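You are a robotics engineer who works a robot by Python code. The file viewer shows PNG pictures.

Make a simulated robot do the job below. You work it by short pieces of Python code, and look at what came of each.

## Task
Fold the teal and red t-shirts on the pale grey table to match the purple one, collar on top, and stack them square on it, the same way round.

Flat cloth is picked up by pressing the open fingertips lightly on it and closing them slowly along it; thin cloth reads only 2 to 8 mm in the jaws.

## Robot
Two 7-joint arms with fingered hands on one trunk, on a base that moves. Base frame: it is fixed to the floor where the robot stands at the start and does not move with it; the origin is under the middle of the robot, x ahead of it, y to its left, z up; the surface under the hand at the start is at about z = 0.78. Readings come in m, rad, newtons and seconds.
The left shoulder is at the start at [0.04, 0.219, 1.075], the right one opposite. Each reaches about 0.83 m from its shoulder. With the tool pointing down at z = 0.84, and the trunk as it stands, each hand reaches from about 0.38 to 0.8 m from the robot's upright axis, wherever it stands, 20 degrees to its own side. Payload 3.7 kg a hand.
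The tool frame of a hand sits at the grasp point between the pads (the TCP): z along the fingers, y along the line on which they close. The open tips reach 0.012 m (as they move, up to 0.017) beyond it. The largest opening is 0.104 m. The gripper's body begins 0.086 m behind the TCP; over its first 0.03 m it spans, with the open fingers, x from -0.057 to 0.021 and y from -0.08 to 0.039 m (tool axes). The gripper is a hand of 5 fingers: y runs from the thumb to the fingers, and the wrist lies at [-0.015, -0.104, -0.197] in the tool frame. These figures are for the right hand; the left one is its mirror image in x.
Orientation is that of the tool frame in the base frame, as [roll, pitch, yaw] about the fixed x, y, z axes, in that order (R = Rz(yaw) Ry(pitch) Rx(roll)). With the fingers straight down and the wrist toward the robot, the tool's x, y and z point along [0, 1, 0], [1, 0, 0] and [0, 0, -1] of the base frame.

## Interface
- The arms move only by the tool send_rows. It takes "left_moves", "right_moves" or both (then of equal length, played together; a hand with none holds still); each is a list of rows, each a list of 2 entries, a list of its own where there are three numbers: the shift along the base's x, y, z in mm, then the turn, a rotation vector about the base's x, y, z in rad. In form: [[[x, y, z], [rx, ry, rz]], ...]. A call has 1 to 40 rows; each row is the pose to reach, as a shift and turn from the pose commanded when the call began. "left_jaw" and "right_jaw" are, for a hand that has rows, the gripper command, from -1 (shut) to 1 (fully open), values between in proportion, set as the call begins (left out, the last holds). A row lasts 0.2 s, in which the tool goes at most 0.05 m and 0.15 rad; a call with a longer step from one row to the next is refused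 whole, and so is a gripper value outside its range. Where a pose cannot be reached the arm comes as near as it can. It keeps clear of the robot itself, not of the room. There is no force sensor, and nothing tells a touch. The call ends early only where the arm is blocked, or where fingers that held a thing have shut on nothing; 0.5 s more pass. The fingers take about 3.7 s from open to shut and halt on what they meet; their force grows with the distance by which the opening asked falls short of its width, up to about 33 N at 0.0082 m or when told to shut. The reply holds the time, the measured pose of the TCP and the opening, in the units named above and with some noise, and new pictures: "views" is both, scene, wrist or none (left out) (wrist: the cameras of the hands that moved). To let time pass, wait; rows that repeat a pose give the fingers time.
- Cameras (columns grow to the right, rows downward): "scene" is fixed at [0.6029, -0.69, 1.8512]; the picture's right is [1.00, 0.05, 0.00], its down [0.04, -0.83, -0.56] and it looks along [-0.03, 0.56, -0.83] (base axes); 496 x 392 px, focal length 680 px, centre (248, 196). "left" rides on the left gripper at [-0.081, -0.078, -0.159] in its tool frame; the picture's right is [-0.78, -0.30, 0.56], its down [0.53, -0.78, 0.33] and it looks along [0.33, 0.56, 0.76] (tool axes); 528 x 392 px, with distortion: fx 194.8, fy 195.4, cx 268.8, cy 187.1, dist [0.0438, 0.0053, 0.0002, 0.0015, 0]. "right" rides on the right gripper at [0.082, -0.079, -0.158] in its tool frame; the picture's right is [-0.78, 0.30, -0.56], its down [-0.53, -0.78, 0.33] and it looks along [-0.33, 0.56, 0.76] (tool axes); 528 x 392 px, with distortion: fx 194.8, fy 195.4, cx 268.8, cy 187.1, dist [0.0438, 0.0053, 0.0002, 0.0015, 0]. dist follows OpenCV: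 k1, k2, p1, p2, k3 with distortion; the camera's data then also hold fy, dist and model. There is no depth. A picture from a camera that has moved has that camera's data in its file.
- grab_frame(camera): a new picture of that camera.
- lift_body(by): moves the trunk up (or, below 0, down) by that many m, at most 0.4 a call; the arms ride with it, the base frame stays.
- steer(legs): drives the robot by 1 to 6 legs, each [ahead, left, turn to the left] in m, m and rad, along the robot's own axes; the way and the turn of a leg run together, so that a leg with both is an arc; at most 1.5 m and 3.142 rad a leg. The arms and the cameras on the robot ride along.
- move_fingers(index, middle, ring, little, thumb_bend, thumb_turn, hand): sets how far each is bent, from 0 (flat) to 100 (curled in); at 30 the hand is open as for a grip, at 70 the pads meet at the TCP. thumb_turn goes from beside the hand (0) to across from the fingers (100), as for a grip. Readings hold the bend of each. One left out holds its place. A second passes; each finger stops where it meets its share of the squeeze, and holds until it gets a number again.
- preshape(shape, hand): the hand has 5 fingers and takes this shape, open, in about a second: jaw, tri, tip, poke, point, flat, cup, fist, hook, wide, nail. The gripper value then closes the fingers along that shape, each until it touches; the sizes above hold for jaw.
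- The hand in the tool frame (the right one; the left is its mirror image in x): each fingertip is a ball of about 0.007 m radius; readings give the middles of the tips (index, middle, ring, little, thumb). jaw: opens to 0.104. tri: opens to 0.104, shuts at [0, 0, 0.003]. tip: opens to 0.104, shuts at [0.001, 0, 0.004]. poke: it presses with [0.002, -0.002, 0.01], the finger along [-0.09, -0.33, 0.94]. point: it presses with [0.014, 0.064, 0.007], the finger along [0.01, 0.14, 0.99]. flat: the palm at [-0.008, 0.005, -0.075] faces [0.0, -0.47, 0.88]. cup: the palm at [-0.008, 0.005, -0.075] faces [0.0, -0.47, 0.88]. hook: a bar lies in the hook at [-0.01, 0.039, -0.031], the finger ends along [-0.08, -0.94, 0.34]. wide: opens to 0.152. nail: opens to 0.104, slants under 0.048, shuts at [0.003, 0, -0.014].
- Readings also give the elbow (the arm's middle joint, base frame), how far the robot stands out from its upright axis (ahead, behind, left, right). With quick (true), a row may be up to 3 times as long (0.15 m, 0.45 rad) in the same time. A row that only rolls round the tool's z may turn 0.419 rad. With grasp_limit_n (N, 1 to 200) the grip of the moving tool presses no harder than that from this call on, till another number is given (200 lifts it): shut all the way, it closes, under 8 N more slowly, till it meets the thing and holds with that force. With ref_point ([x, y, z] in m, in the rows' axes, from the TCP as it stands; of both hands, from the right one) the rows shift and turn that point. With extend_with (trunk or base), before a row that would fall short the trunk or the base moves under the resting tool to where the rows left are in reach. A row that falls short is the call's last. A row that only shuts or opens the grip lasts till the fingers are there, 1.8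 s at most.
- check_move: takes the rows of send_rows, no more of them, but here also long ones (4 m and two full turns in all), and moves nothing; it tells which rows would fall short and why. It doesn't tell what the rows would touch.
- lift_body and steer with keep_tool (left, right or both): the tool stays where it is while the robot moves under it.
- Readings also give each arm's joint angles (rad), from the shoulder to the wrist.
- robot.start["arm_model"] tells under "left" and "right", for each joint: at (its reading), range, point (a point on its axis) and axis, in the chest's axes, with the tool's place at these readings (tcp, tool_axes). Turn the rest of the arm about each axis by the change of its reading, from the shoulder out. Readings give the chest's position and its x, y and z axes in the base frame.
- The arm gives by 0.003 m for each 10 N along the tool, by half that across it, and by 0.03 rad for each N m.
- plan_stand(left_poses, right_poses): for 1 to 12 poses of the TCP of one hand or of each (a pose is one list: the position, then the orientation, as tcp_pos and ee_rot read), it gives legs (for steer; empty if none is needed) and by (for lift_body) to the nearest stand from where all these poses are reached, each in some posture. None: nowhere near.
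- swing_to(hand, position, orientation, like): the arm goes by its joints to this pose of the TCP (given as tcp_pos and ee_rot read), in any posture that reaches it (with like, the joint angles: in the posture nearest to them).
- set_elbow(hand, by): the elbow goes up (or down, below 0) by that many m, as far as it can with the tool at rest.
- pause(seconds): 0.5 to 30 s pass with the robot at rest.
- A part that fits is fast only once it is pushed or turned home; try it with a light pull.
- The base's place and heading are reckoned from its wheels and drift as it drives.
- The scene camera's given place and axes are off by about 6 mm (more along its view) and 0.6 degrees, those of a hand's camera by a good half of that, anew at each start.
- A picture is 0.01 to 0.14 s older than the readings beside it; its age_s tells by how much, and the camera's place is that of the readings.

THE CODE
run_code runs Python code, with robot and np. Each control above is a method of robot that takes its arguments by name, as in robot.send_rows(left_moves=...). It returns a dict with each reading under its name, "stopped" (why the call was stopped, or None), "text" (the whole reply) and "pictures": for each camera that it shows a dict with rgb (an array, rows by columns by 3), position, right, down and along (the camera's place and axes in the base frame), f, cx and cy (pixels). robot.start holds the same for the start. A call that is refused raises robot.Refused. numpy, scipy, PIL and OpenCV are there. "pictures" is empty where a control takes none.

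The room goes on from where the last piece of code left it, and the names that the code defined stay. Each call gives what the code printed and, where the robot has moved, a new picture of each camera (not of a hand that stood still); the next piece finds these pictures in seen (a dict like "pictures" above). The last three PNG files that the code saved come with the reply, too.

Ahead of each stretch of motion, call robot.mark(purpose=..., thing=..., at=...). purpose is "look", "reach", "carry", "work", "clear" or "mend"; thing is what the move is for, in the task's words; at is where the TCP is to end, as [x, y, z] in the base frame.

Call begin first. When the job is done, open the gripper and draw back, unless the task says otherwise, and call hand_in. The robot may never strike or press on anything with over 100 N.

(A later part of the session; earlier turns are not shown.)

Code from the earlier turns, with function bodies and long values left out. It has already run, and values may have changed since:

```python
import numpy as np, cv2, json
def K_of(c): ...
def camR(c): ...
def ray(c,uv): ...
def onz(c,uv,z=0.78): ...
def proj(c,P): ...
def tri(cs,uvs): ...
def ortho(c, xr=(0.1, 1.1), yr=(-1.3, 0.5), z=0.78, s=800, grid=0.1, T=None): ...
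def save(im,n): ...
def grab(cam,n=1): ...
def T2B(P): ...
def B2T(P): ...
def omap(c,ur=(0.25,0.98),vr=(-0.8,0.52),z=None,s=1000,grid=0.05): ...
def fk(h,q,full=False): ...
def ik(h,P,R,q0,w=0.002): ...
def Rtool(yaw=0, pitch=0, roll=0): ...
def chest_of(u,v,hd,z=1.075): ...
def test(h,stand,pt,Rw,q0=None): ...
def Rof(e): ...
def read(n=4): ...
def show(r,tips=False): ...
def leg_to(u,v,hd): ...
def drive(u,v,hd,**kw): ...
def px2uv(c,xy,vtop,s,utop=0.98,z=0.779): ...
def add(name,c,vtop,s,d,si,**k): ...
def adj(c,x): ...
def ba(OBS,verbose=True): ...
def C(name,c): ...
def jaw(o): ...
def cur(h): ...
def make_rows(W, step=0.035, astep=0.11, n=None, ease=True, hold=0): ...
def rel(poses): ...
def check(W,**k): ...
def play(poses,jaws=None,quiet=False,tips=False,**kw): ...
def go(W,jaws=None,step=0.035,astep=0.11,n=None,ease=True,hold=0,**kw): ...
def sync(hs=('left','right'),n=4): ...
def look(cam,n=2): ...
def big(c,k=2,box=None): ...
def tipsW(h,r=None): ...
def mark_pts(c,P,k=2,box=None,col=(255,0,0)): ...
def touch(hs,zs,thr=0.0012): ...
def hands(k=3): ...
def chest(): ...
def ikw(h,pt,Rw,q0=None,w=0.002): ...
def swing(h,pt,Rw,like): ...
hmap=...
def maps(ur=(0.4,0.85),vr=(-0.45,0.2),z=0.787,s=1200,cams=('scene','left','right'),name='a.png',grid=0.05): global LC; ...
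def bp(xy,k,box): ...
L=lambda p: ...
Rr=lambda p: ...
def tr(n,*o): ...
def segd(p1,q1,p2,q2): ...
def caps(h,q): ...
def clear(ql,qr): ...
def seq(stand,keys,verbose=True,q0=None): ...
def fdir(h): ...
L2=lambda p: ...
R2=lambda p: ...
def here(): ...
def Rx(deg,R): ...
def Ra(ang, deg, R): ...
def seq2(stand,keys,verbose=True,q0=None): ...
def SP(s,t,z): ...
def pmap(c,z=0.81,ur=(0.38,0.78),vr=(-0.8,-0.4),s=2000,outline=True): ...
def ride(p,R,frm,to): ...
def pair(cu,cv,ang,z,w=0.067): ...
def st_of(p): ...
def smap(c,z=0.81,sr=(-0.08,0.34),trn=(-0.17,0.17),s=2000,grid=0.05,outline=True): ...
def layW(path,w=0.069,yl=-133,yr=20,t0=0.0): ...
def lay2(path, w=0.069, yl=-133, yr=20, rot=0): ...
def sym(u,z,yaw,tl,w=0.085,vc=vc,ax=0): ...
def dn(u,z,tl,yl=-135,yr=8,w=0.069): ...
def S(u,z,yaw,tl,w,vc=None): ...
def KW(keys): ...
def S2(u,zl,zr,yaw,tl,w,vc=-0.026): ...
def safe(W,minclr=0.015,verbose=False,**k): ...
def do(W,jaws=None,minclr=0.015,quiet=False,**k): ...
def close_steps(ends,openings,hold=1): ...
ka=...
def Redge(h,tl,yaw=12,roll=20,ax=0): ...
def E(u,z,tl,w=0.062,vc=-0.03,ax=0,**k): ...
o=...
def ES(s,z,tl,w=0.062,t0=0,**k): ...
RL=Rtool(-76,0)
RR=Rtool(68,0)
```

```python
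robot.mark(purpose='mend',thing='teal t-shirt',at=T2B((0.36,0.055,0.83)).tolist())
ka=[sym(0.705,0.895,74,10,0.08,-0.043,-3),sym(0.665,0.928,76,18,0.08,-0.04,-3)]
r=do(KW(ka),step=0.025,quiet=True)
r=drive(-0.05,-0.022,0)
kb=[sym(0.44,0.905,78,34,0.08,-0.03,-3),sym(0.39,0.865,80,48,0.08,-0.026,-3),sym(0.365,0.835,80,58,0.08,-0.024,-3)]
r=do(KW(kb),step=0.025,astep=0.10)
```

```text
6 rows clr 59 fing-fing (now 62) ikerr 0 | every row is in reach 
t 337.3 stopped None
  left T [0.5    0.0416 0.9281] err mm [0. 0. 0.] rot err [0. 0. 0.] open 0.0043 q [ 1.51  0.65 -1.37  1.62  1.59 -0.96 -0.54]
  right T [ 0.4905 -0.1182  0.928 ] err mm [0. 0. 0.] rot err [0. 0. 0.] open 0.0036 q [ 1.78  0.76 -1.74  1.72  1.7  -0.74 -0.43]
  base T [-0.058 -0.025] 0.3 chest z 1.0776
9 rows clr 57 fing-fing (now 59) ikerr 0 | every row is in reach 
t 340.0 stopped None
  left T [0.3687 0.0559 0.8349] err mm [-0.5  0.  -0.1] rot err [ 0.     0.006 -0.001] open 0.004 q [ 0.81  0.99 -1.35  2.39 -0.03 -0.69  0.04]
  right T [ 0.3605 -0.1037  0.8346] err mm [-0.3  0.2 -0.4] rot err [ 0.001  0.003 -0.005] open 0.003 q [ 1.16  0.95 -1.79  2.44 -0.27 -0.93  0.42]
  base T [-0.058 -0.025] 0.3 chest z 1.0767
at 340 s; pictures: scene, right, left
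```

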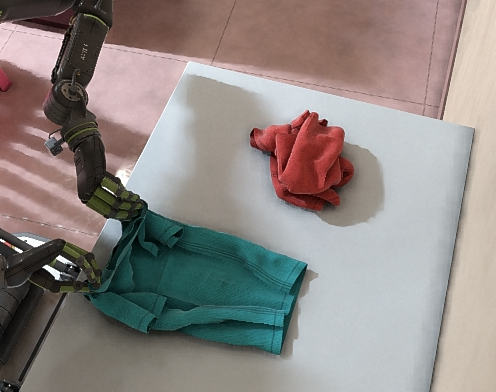

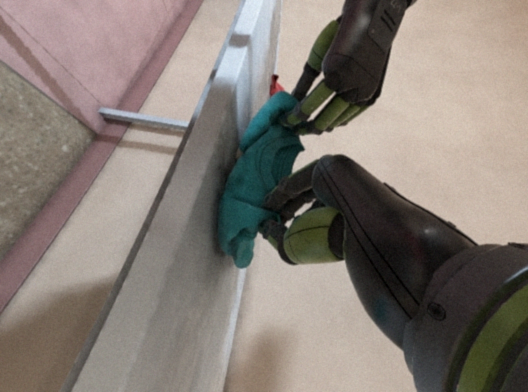

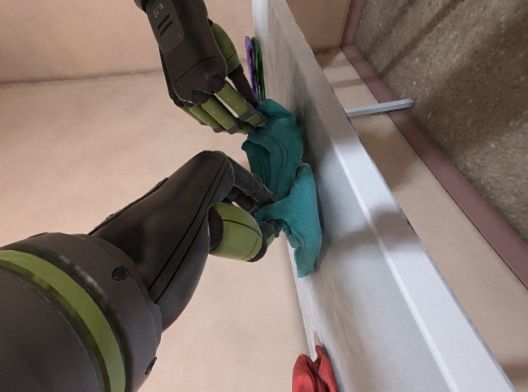

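```python
maps((0.28,0.84),(-0.25,0.2),z=0.787,s=1300,cams=('scene',))
save(np.hstack([big(LC['scene'],3,(60,180,380,392))]),'s.png')
hands()
```

```text
at 343 s; pictures: a.png, s.png, hands.png
```

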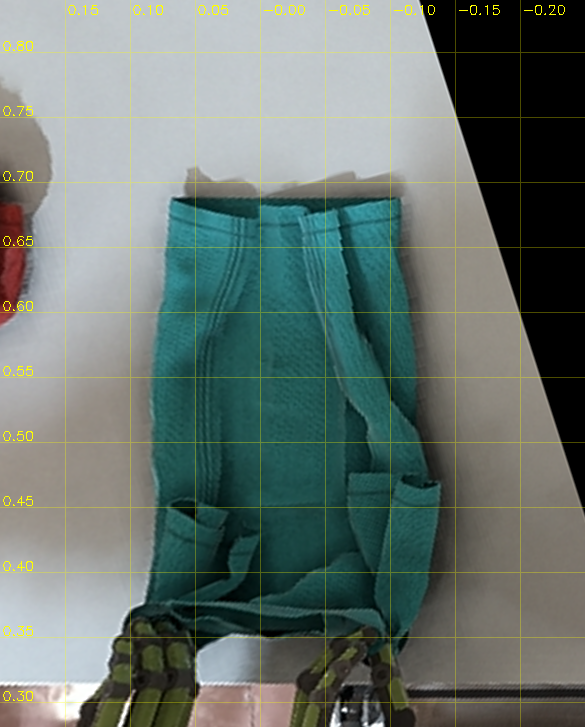

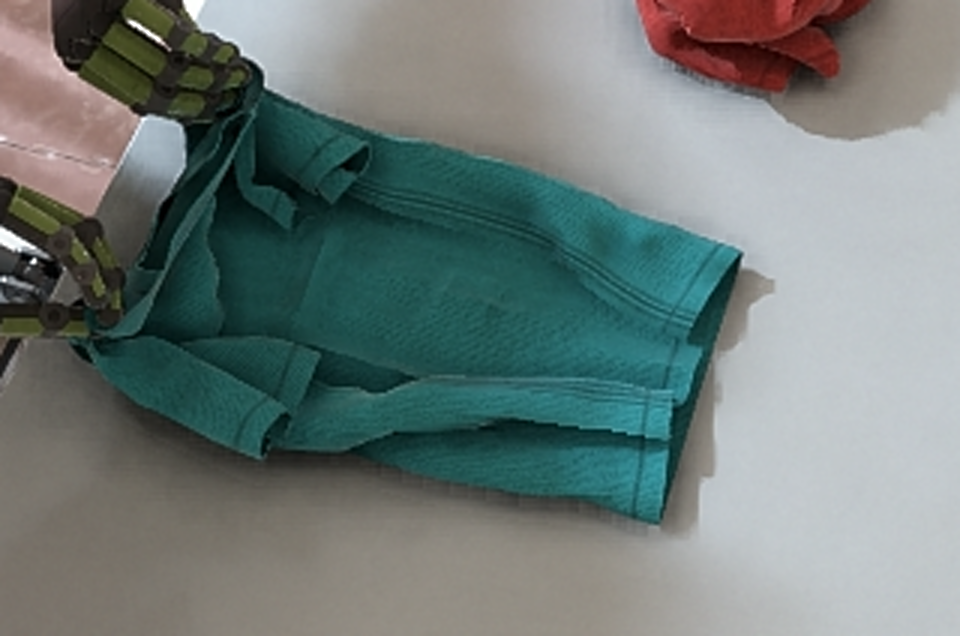

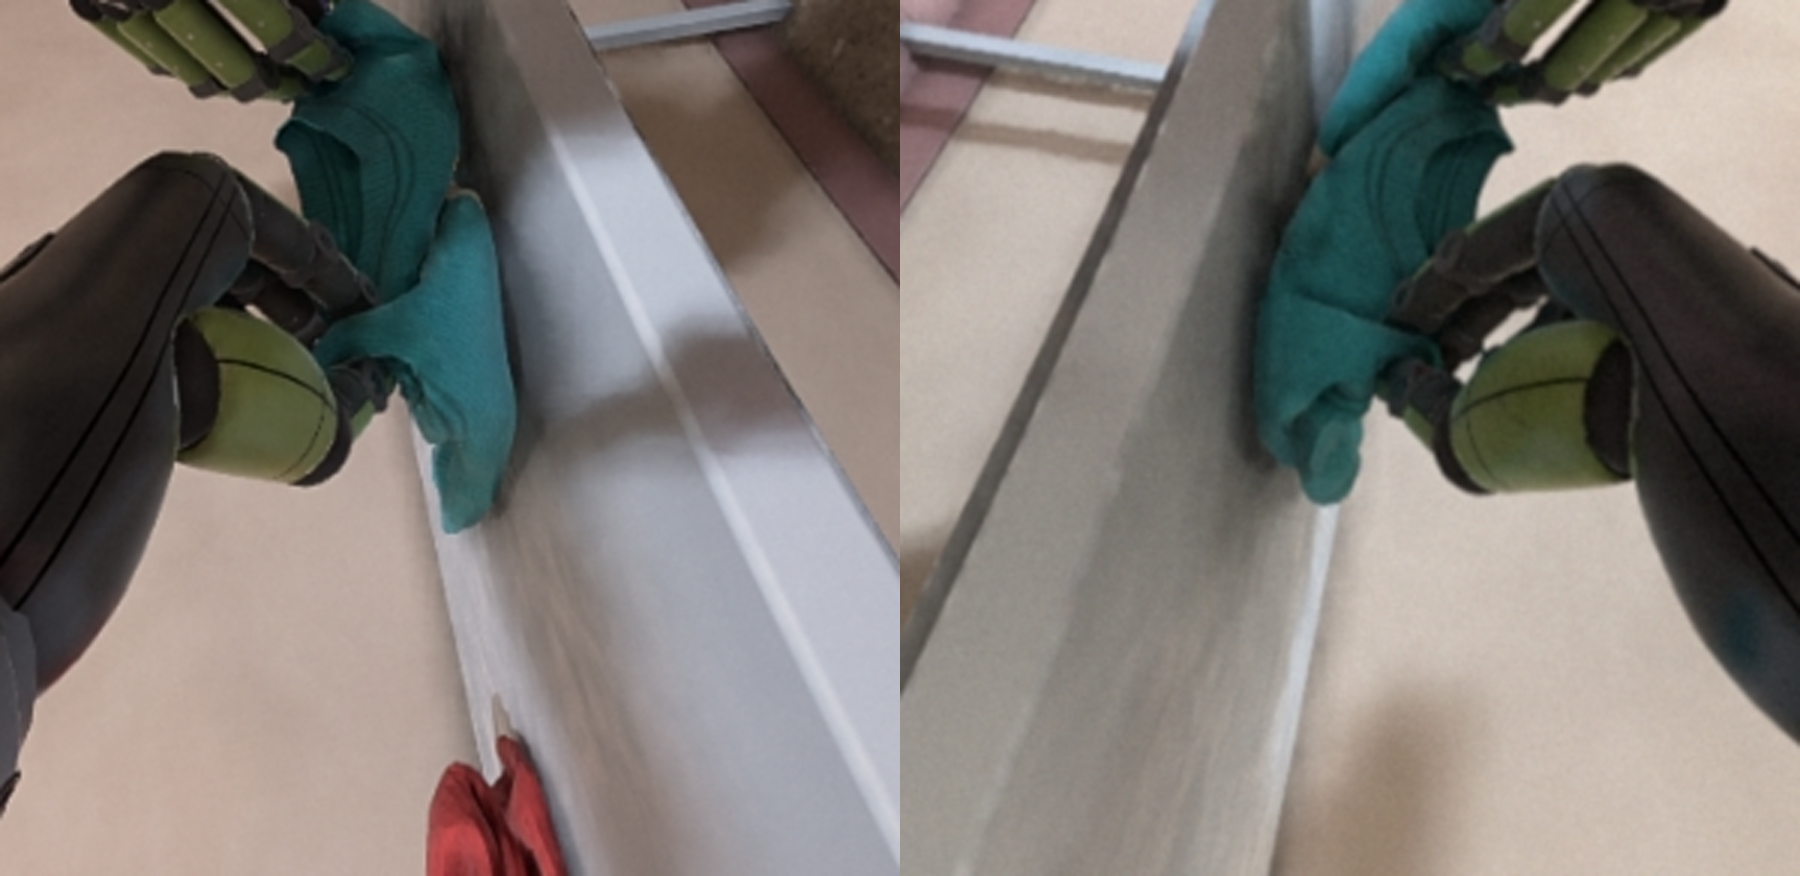

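```python
r=do(KW([sym(0.358,0.822,80,66,0.083,-0.024,-3)]),step=0.012,astep=0.06,quiet=True)
r=go(KW([sym(0.356,0.822,80,66,0.094,-0.024,-3)]),jaws={'left':0.04,'right':0.04},n=1,hold=3,quiet=True)
r=do(KW([sym(0.345,0.828,80,62,0.13,-0.024,-3),sym(0.35,0.87,78,45,0.15,-0.024,-3),sym(0.39,0.93,74,20,0.15,-0.024,-3)]),step=0.025,astep=0.12)
```

```text
3 rows clr 58 fing-fing (now 56) ikerr 0 | every row is in reach 
10 rows clr 106 fing-fing (now 84) ikerr 14 | right hand would fall short: row 4, 5, 6, 7 (row 4: joint 4 at its end (1 is at the shoulder); short by 0.014 m and 0.087 rad; another posture of the arm reaches the last pose; with extend_with the robot looks for a place from which the rows are in reach)   <<< NOT OK
Traceback (most recent call last):
  File "code149", line 3, in <module>
    r=do(KW([sym(0.345,0.828,80,62,0.13,-0.024,-3),sym(0.35,0.87,78,45,0.15,-0.024,-3),sym(0.39,0.93,74,20,0.15,-0.024,-3)]),step=0.025,astep=0.12)
  File "code109", line 20, in do
    raise RuntimeError('not safe')
RuntimeError: not safe
at 346 s; pictures: scene, right, left
```

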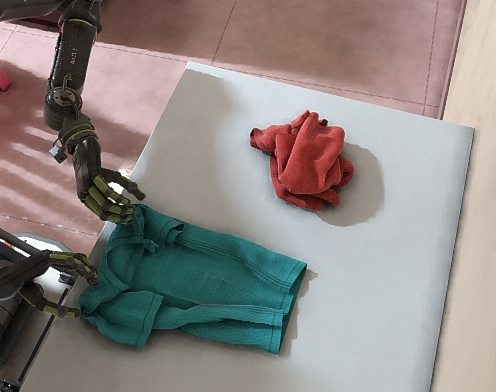

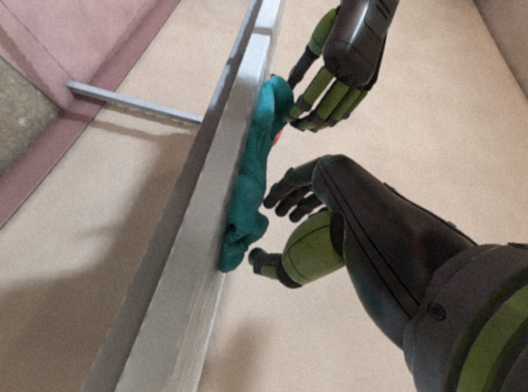

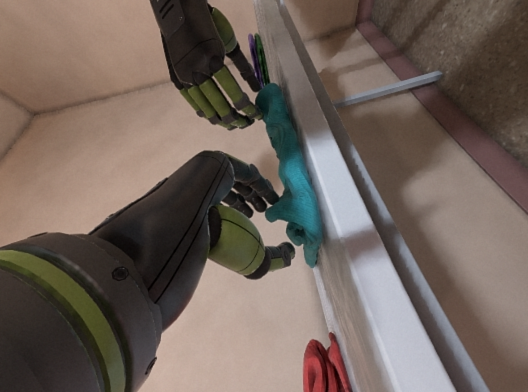

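```python
maps((0.22,0.74),(-0.22,0.18),z=0.787,s=1500)
save(np.hstack([big(LC['scene'],4,(40,190,330,380))]),'s.png')
hands()
```

```text
at 346 s; pictures: a.png, s.png, hands.png
```

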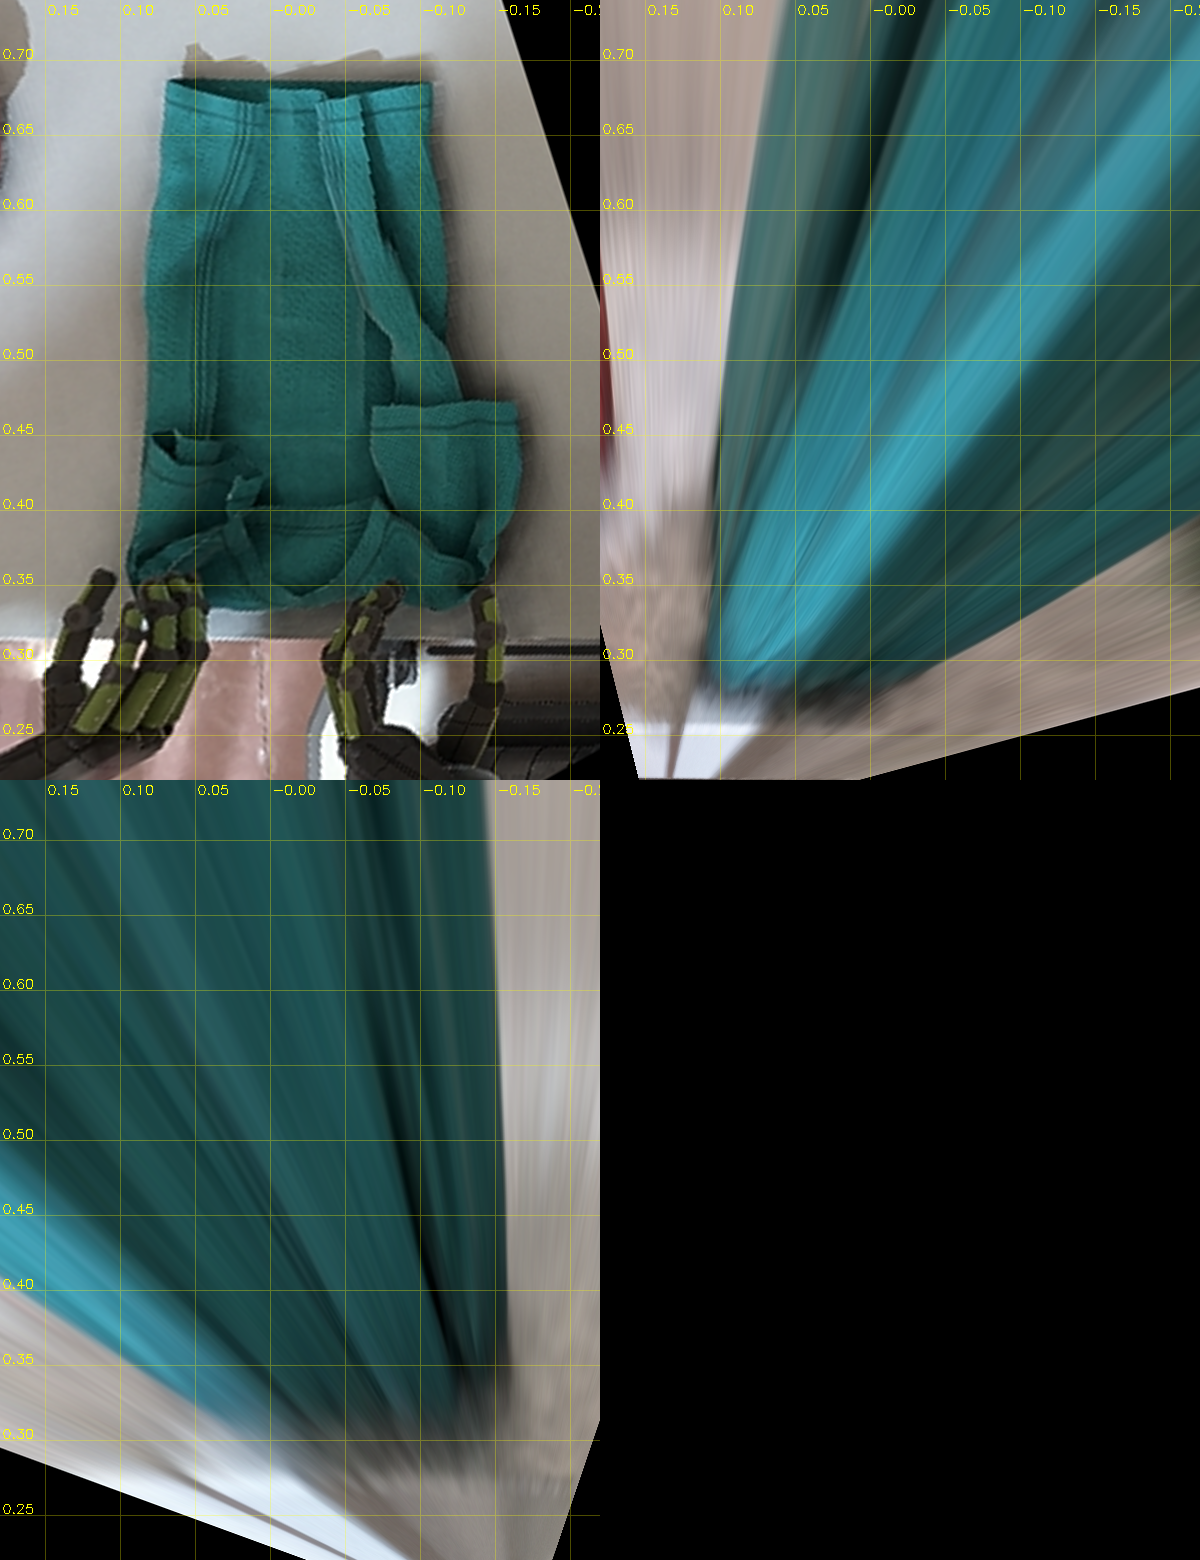

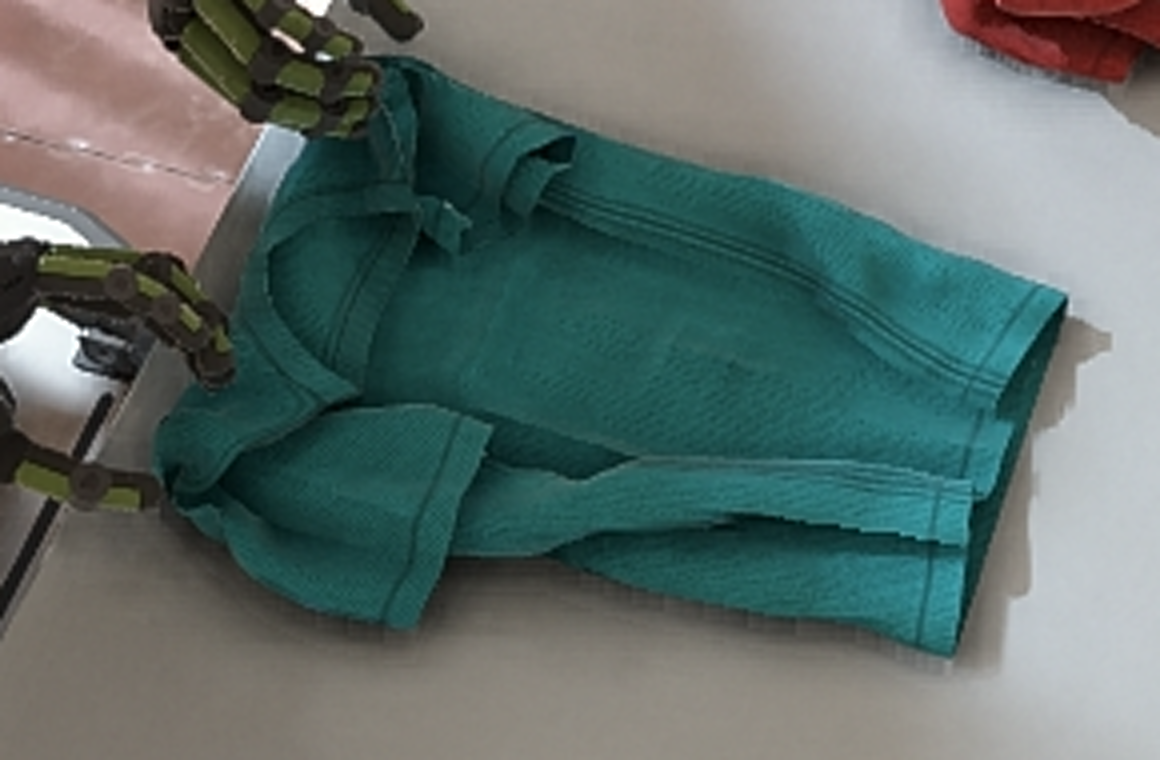

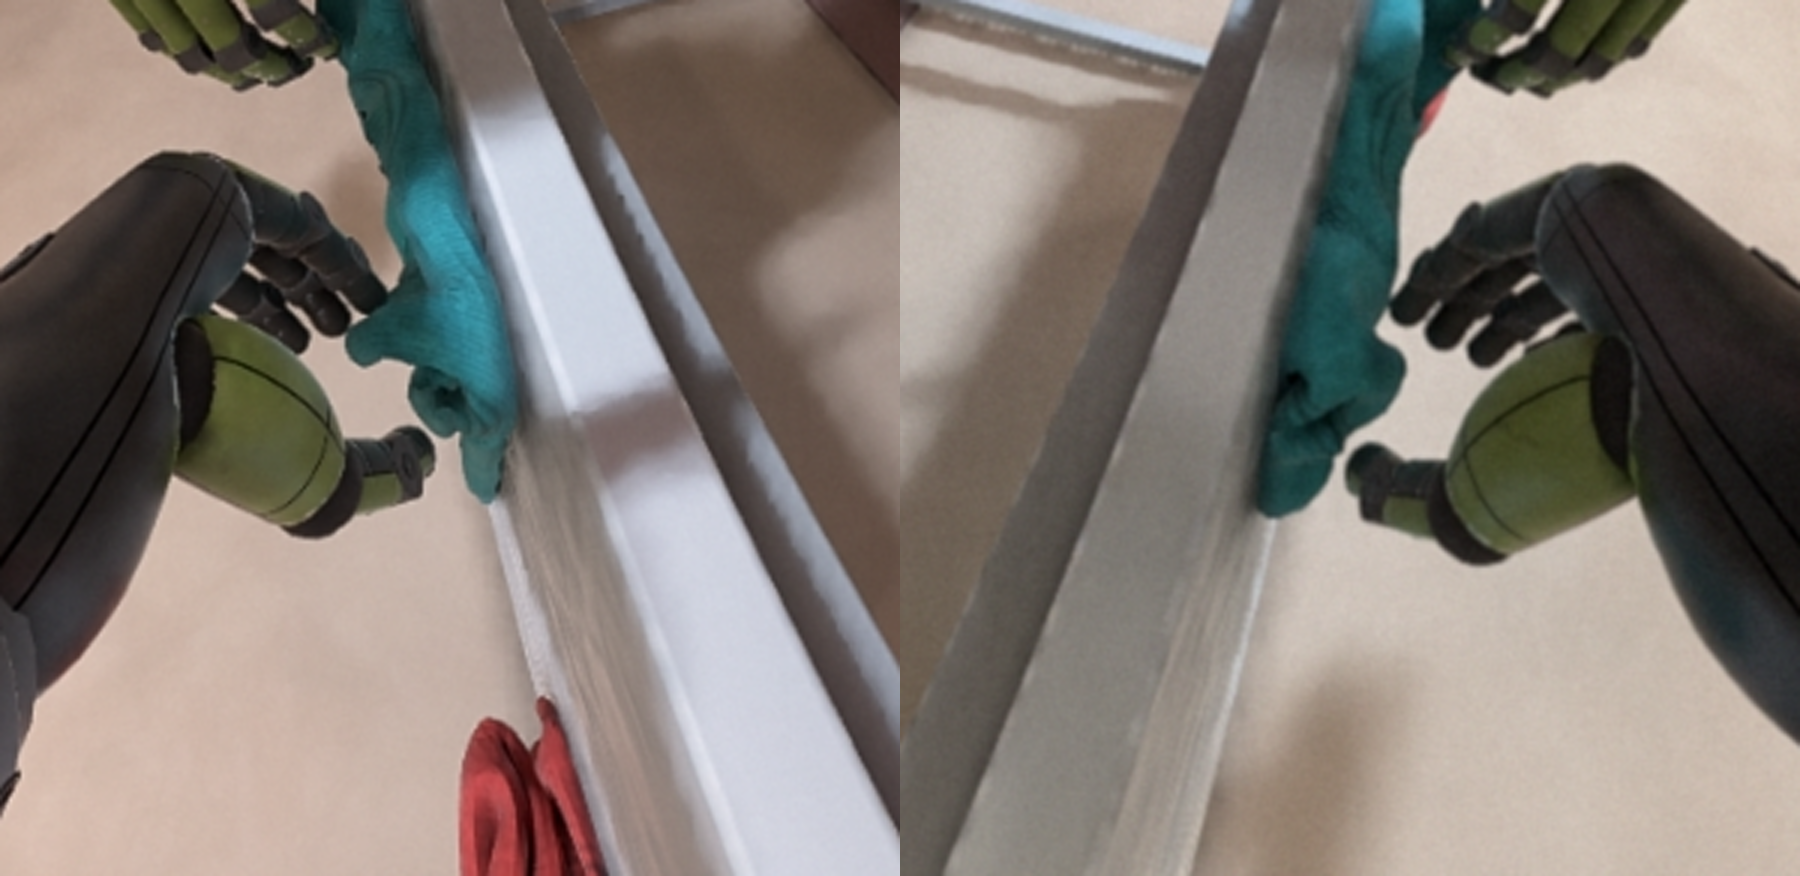

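```python
robot.mark(purpose='mend',thing='teal t-shirt',at=T2B((0.425,-0.03,0.796)).tolist())
W={'left':[((0.372,0.078,0.865),Ra(0,52,Rtool(-80,0))),((0.45,0.05,0.895),Ra(0,25,Rtool(-66,0))),((0.55,0.0,0.875),Rtool(-50,0))],
   'right':[((0.364,-0.125,0.865),Ra(0,50,Rtool(78,0))),((0.35,-0.10,0.895),Ra(0,22,Rtool(80,0))),((0.325,-0.05,0.875),Rtool(85,0))]}
r=do(W,step=0.03,astep=0.13,jaws={'left':0.008,'right':0.03})
r=drive(0.05,-0.022,0)
```

```text
13 rows clr 58 cam-palm (now 84) ikerr 0 | every row is in reach 
t 349.6 stopped None
  left T [ 0.5501 -0.0006  0.8742] err mm [ 0.1 -0.6 -0.8] rot err [-0.003  0.001 -0.002] open 0.0073 q [ 1.4   0.36 -1.29  1.24  1.37 -1.08 -0.04]
  right T [ 0.3258 -0.05    0.8745] err mm [ 0.8  0.  -0.5] rot err [-0.002  0.002 -0.002] open 0.029 q [ 1.79  0.7  -1.85  2.04  1.81 -0.74 -0.24]
  base T [-0.058 -0.025] 0.3 chest z 1.0769
t 351.5 stopped None
  left T [ 0.6592 -0.0023  0.8737] err mm [0. 0. 0.] rot err [0. 0. 0.] open 0.0073 q [ 1.4   0.36 -1.29  1.25  1.37 -1.08 -0.04]
  right T [ 0.4349 -0.0504  0.8743] err mm [0. 0. 0.] rot err [0. 0. 0.] open 0.029 q [ 1.79  0.7  -1.85  2.04  1.81 -0.74 -0.24]
  base T [ 0.052 -0.022] -0.2 chest z 1.0769
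at 351 s; pictures: scene, right, left
```

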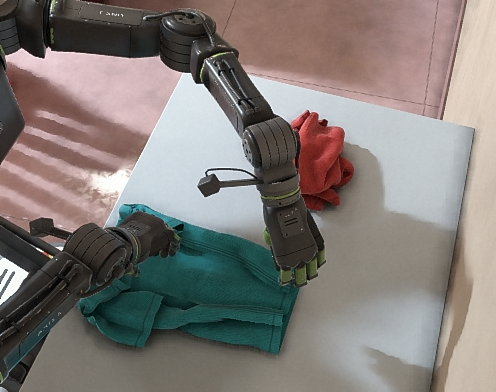

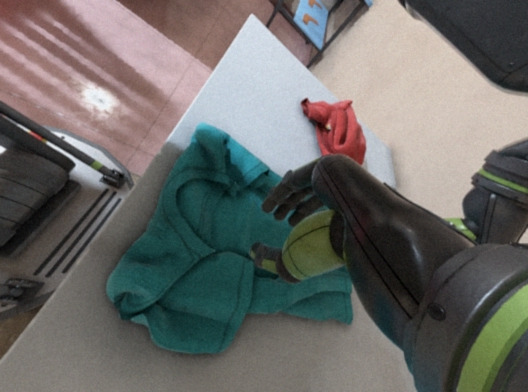

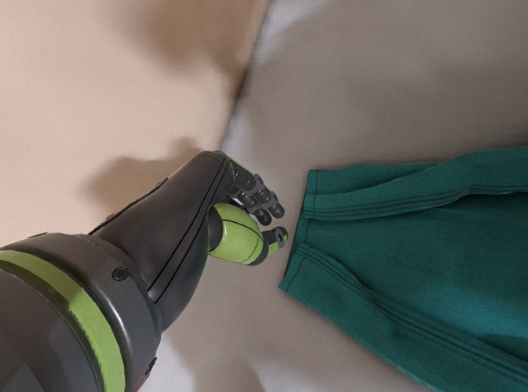

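```python
maps((0.26,0.74),(-0.22,0.18),z=0.787,s=1500)
hmap(0.785)
print(cur('left'),cur('right'))
```

```text
[ 0.659 -0.002  0.874] [ 0.435 -0.05   0.874]
at 351 s; pictures: a.png, hmap.png
```

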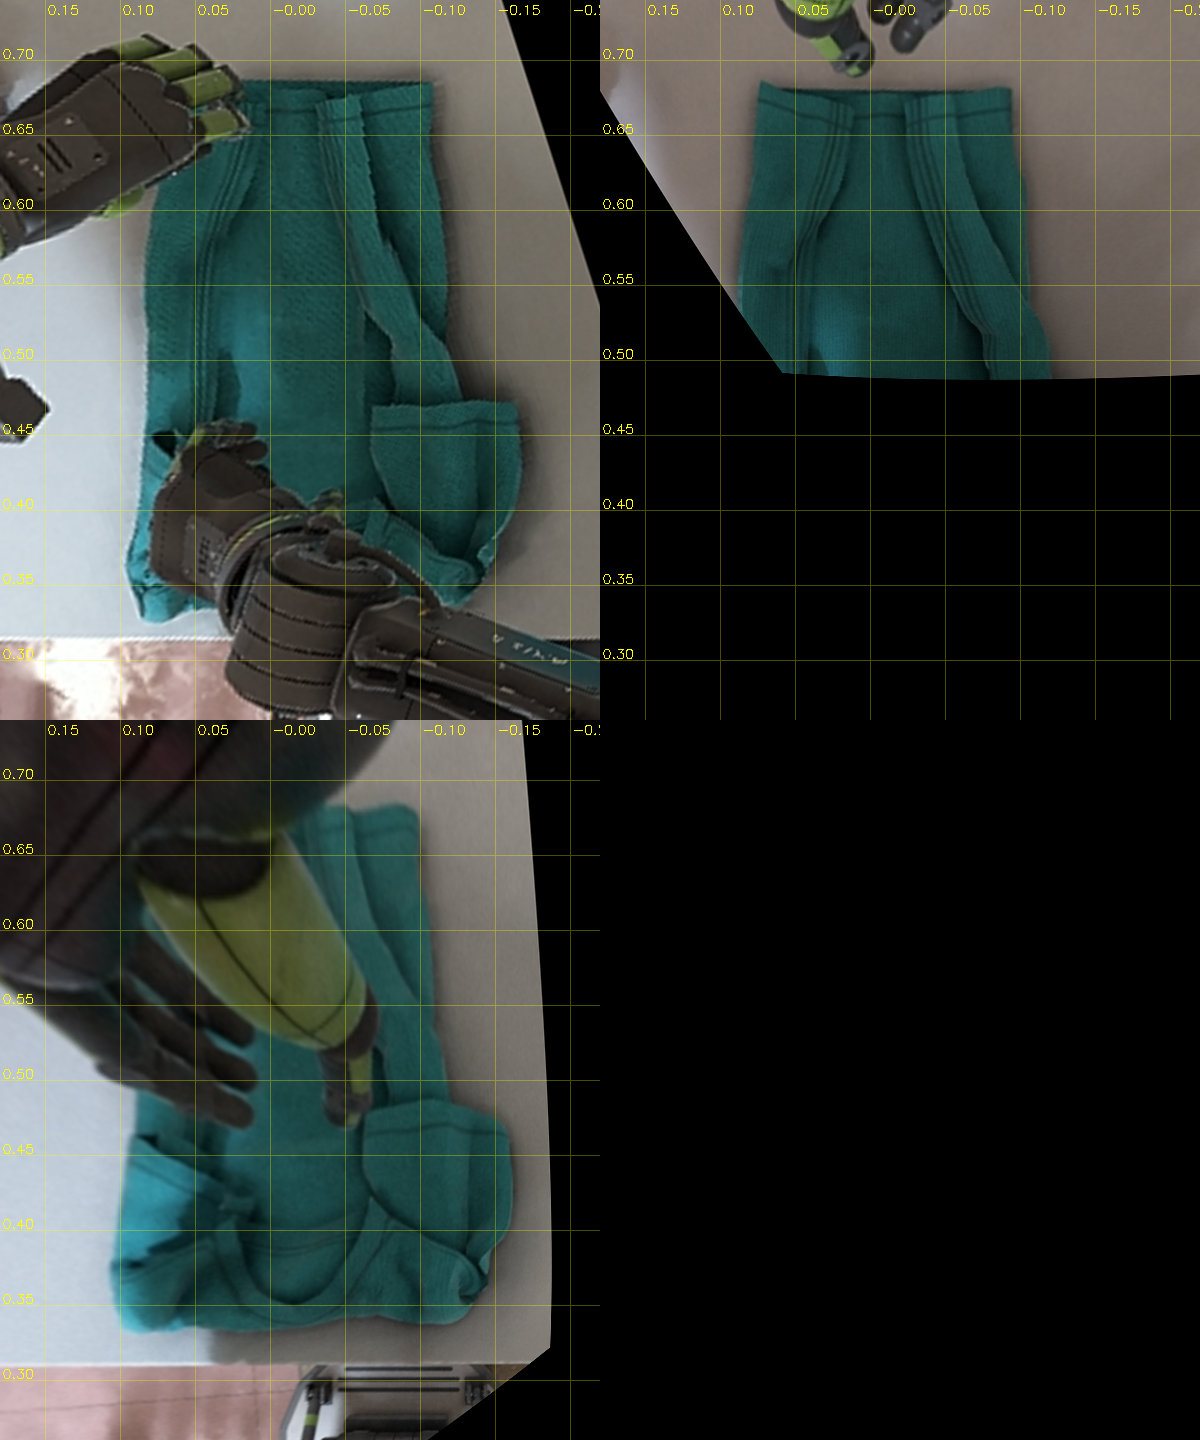

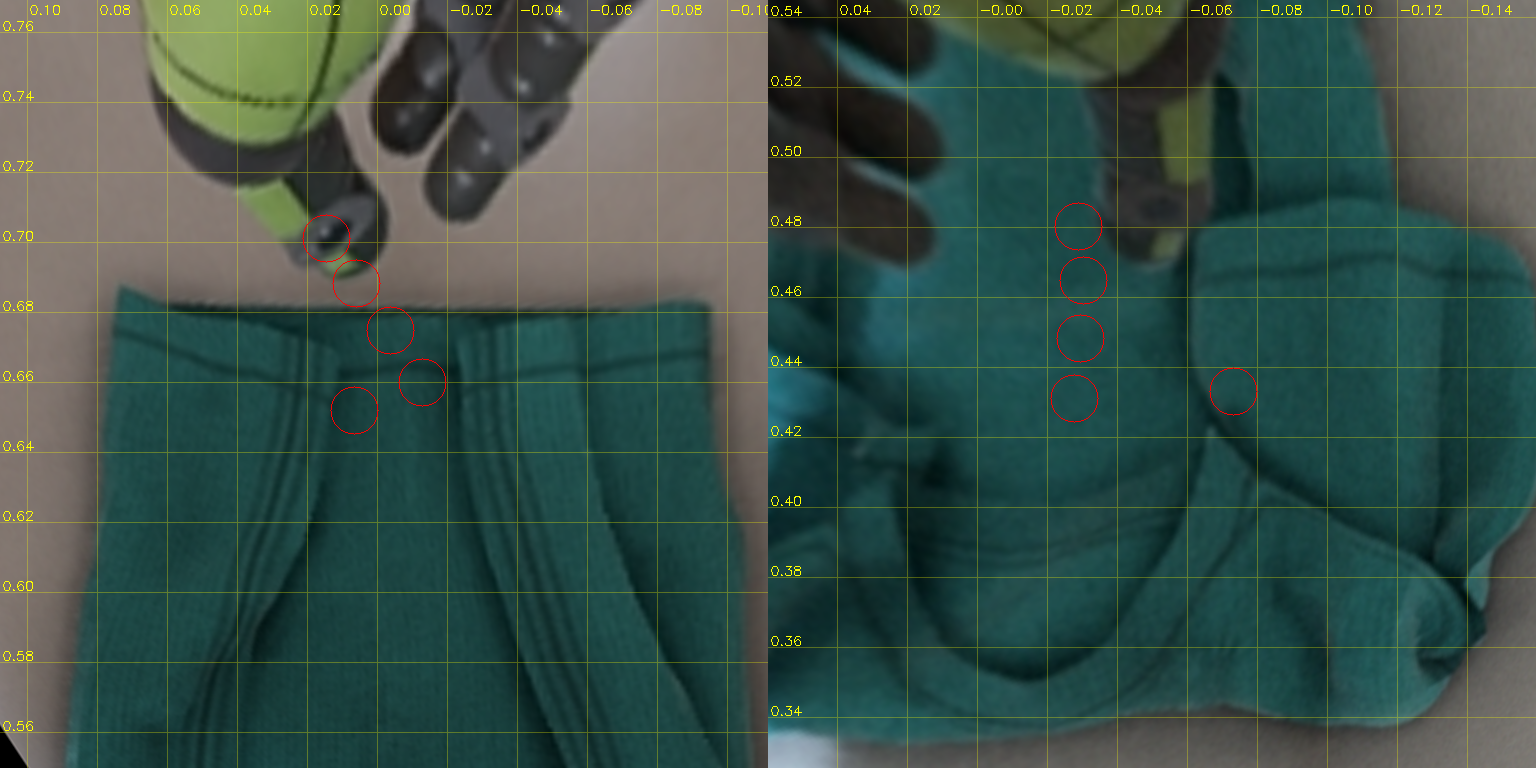

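```python
RLp=Rtool(-50,0); RRs=Rtool(85,1)
r=do({'left':[((0.642,-0.004,0.82),RLp),((0.642,-0.004,0.798),RLp)],'right':[((0.43,-0.024,0.82),RRs),((0.428,-0.022,0.799),RRs)]},step=0.02,quiet=True,minclr=0.01)
r=go({'left':[((0.642,-0.004,0.788),RLp)],'right':[((0.428,-0.022,0.7918),RRs)]},n=2)
r=do({'left':[((0.68,-0.006,0.788),RLp),((0.715,-0.008,0.788),RLp)],'right':[((0.388,-0.022,0.7925),RRs),((0.342,-0.022,0.7935),RRs)]},step=0.012)
```

```text
6 rows clr 40 cam-palm (now 62) ikerr 0 | every row is in reach 
t 354.0 stopped None
  left T [ 0.6419 -0.004   0.7897] err mm [-0.1  0.   1.7] rot err [-0.001 -0.001  0.002] open 0.0079 q [ 1.25  0.38 -1.33  1.3   1.25 -0.95  0.01]
  right T [ 0.4282 -0.0216  0.7923] err mm [0.2 0.4 0.5] rot err [-0.002  0.002  0.001] open 0.029 q [ 1.65  0.58 -1.96  1.99  1.57 -0.57 -0.13]
  base T [ 0.052 -0.022] -0.2 chest z 1.0758
9 rows clr 46 cam-palm (now 38) ikerr 0 | every row is in reach 
t 356.5 stopped None
  left T [ 0.7143 -0.0088  0.7894] err mm [-0.7 -0.8  1.4] rot err [-0.     0.003 -0.   ] open 0.0076 q [ 1.3   0.14 -1.25  0.76  1.4  -0.95 -0.36]
  right T [ 0.3417 -0.0219  0.7941] err mm [-0.3  0.1  0.6] rot err [0.    0.003 0.001] open 0.0307 q [ 1.6   0.62 -1.96  2.3   1.12 -0.64  0.34]
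  base T [ 0.052 -0.022] -0.2 chest z 1.077
at 356 s; pictures: scene, right, left
```

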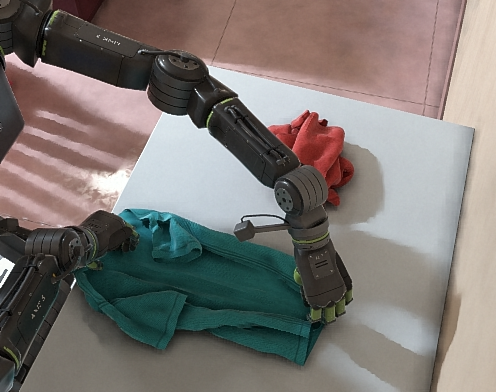

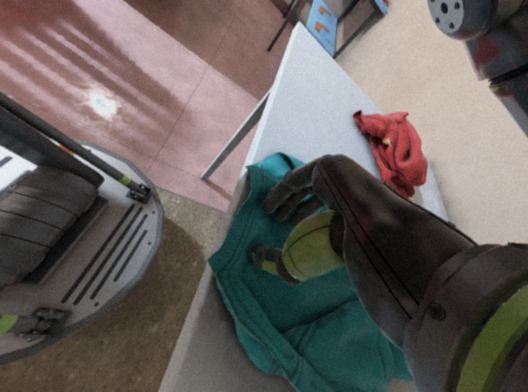

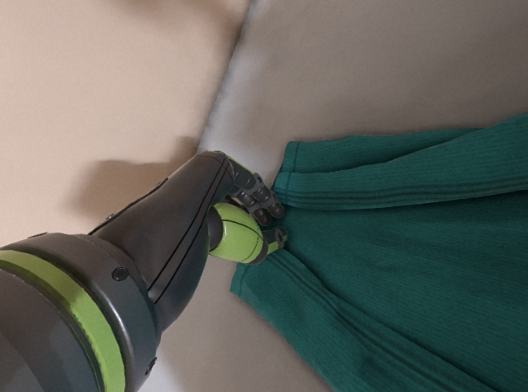

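```python
maps((0.28,0.80),(-0.22,0.18),z=0.787,s=1500)
hands()
```

```text
at 356 s; pictures: a.png, hands.png
```

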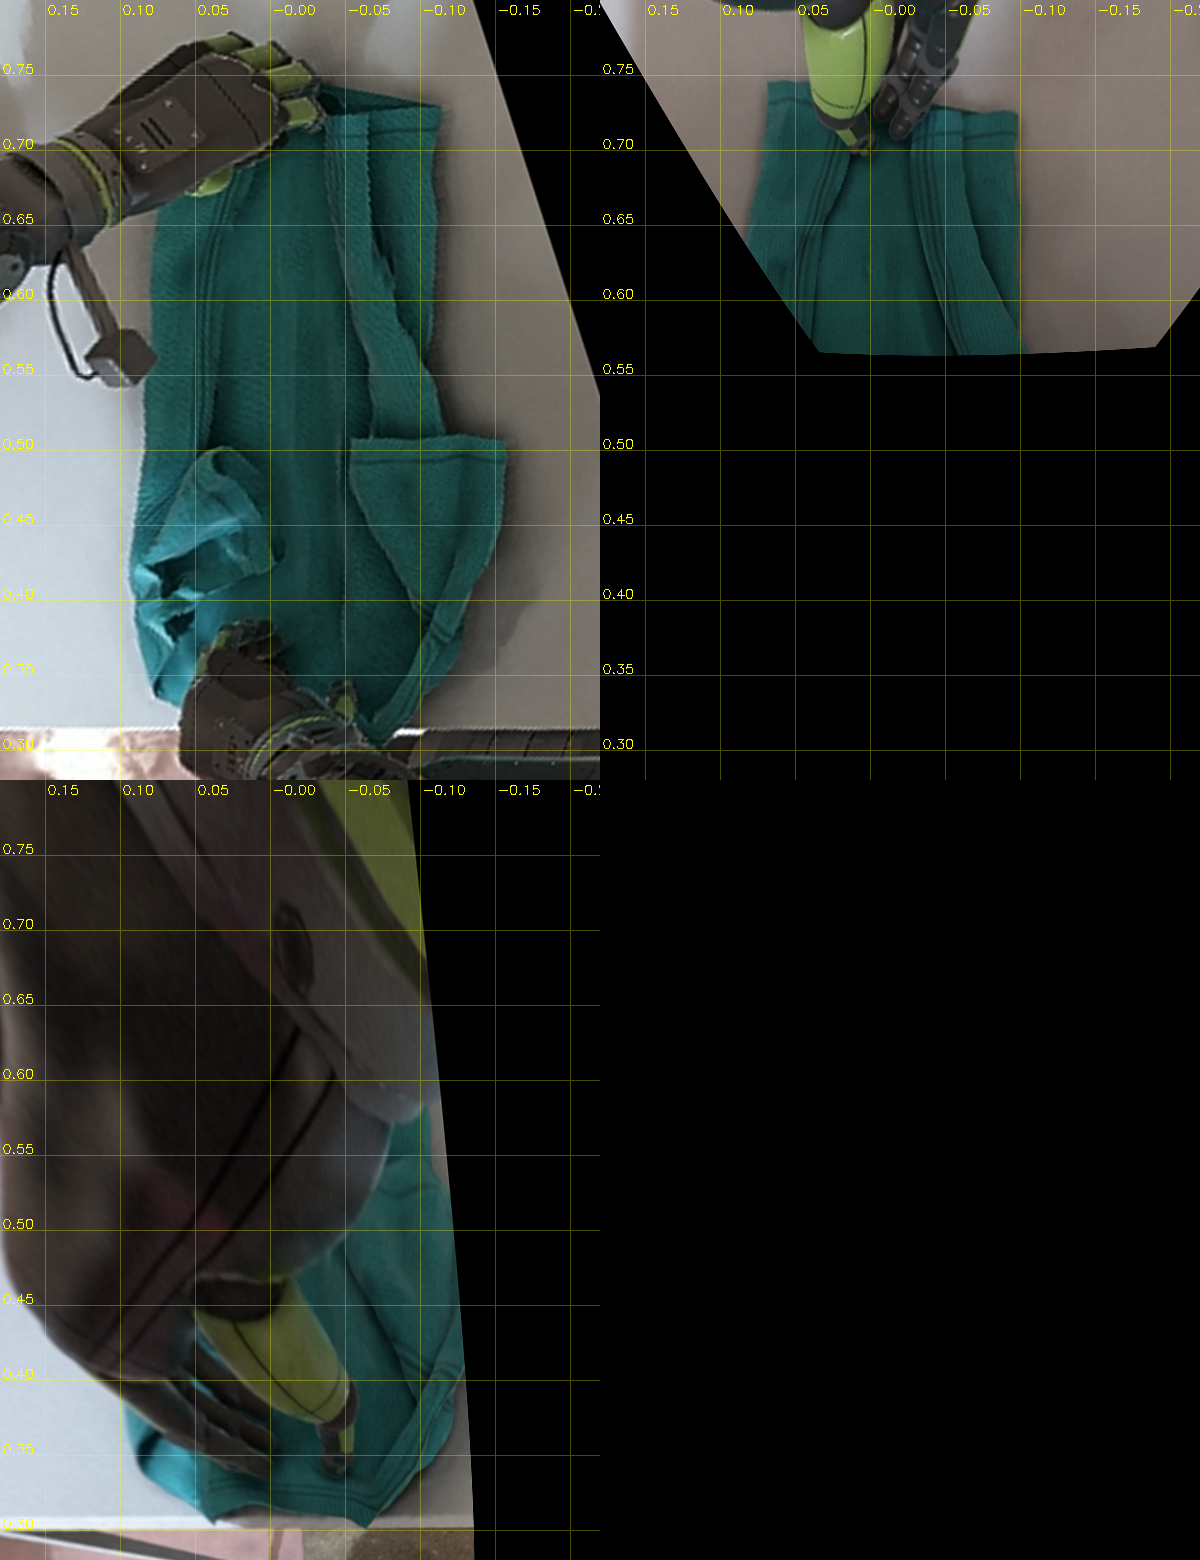

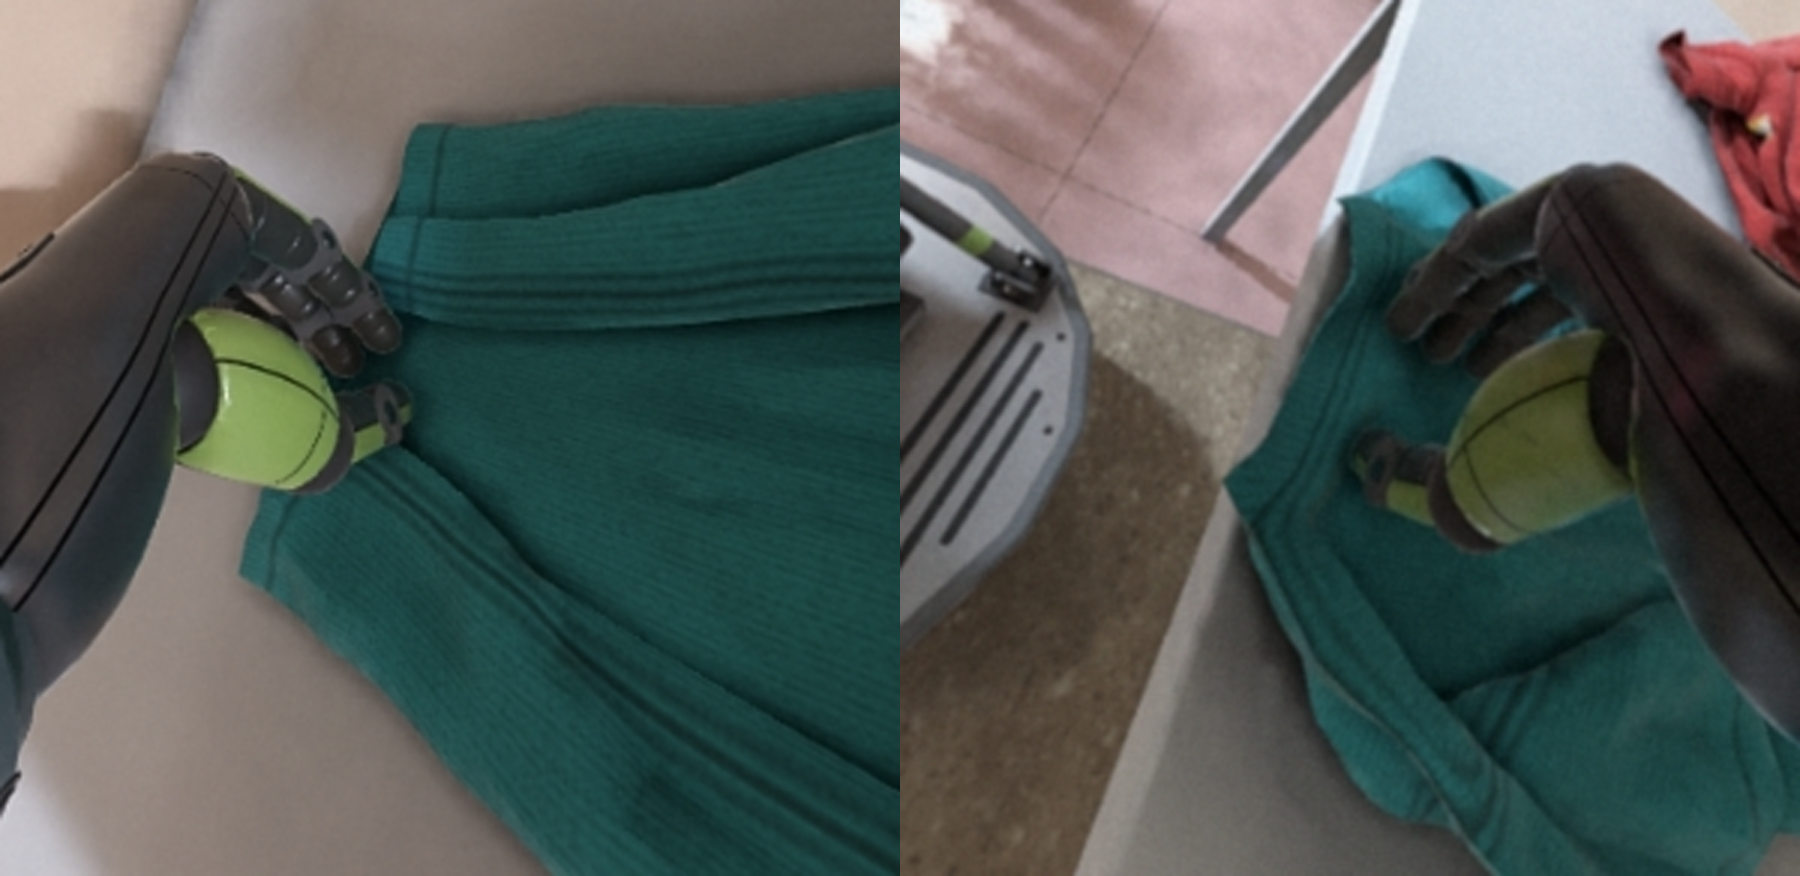

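```python
robot.mark(purpose='mend',thing='teal t-shirt',at=T2B((0.49,-0.15,0.80)).tolist())
W={'left':[((0.71,-0.004,0.84),RLp),((0.62,0.05,0.89),Rtool(-50,0)),((0.52,0.09,0.89),Rtool(-50,0))],
   'right':[((0.345,-0.028,0.84),RRs),((0.43,-0.11,0.885),Rtool(68,0)),((0.50,-0.16,0.885),Rtool(50,0))]}
r=do(W,step=0.03,jaws={'left':0.036,'right':0.036})
```

```text
12 rows clr 125 cam-fing (now 172) ikerr 0 | every row is in reach 
t 359.5 stopped None
  left T [0.5196 0.0901 0.89  ] err mm [-0.4  0.1  0. ] rot err [-0.003  0.003  0.002] open 0.036 q [ 1.34  0.86 -1.25  1.98  1.35 -1.13  0.24]
  right T [ 0.5    -0.1593  0.8851] err mm [-0.   0.7  0.1] rot err [0.001 0.    0.001] open 0.0356 q [ 1.88  0.97 -1.92  2.06  1.53 -0.77  0.25]
  base T [ 0.052 -0.022] -0.2 chest z 1.0764
at 360 s; pictures: scene, right, left
```

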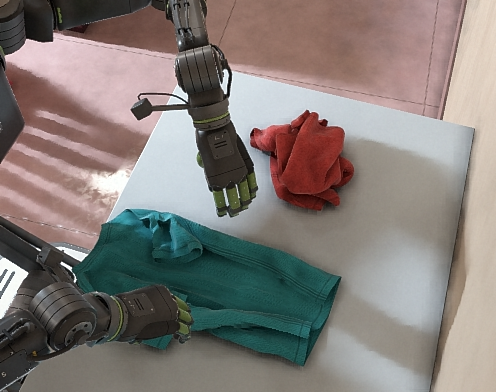

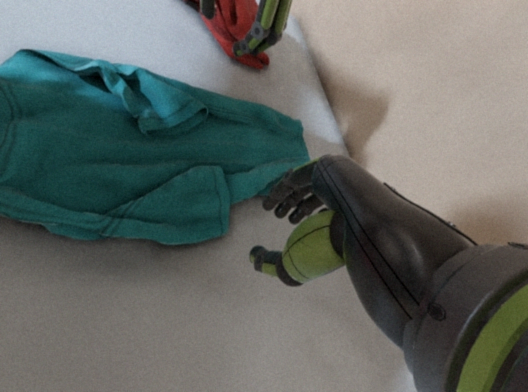

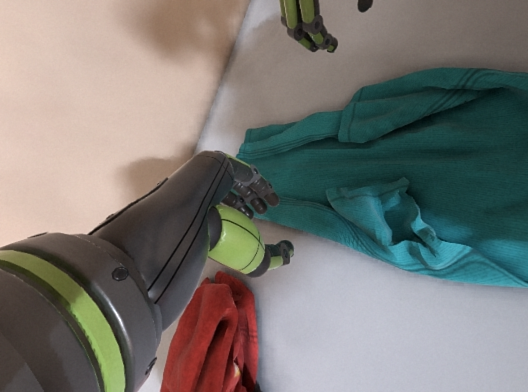

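```python
maps((0.28,0.60),(-0.19,0.13),z=0.795,s=2000)
save(np.hstack([big(LC['left'],4,(260,110,480,330)),big(LC['right'],4,(60,110,280,330))]),'l.png')
save(big(LC['scene'],6,(70,200,230,360)),'s.png')
```

```text
at 360 s; pictures: a.png, l.png, s.png
```

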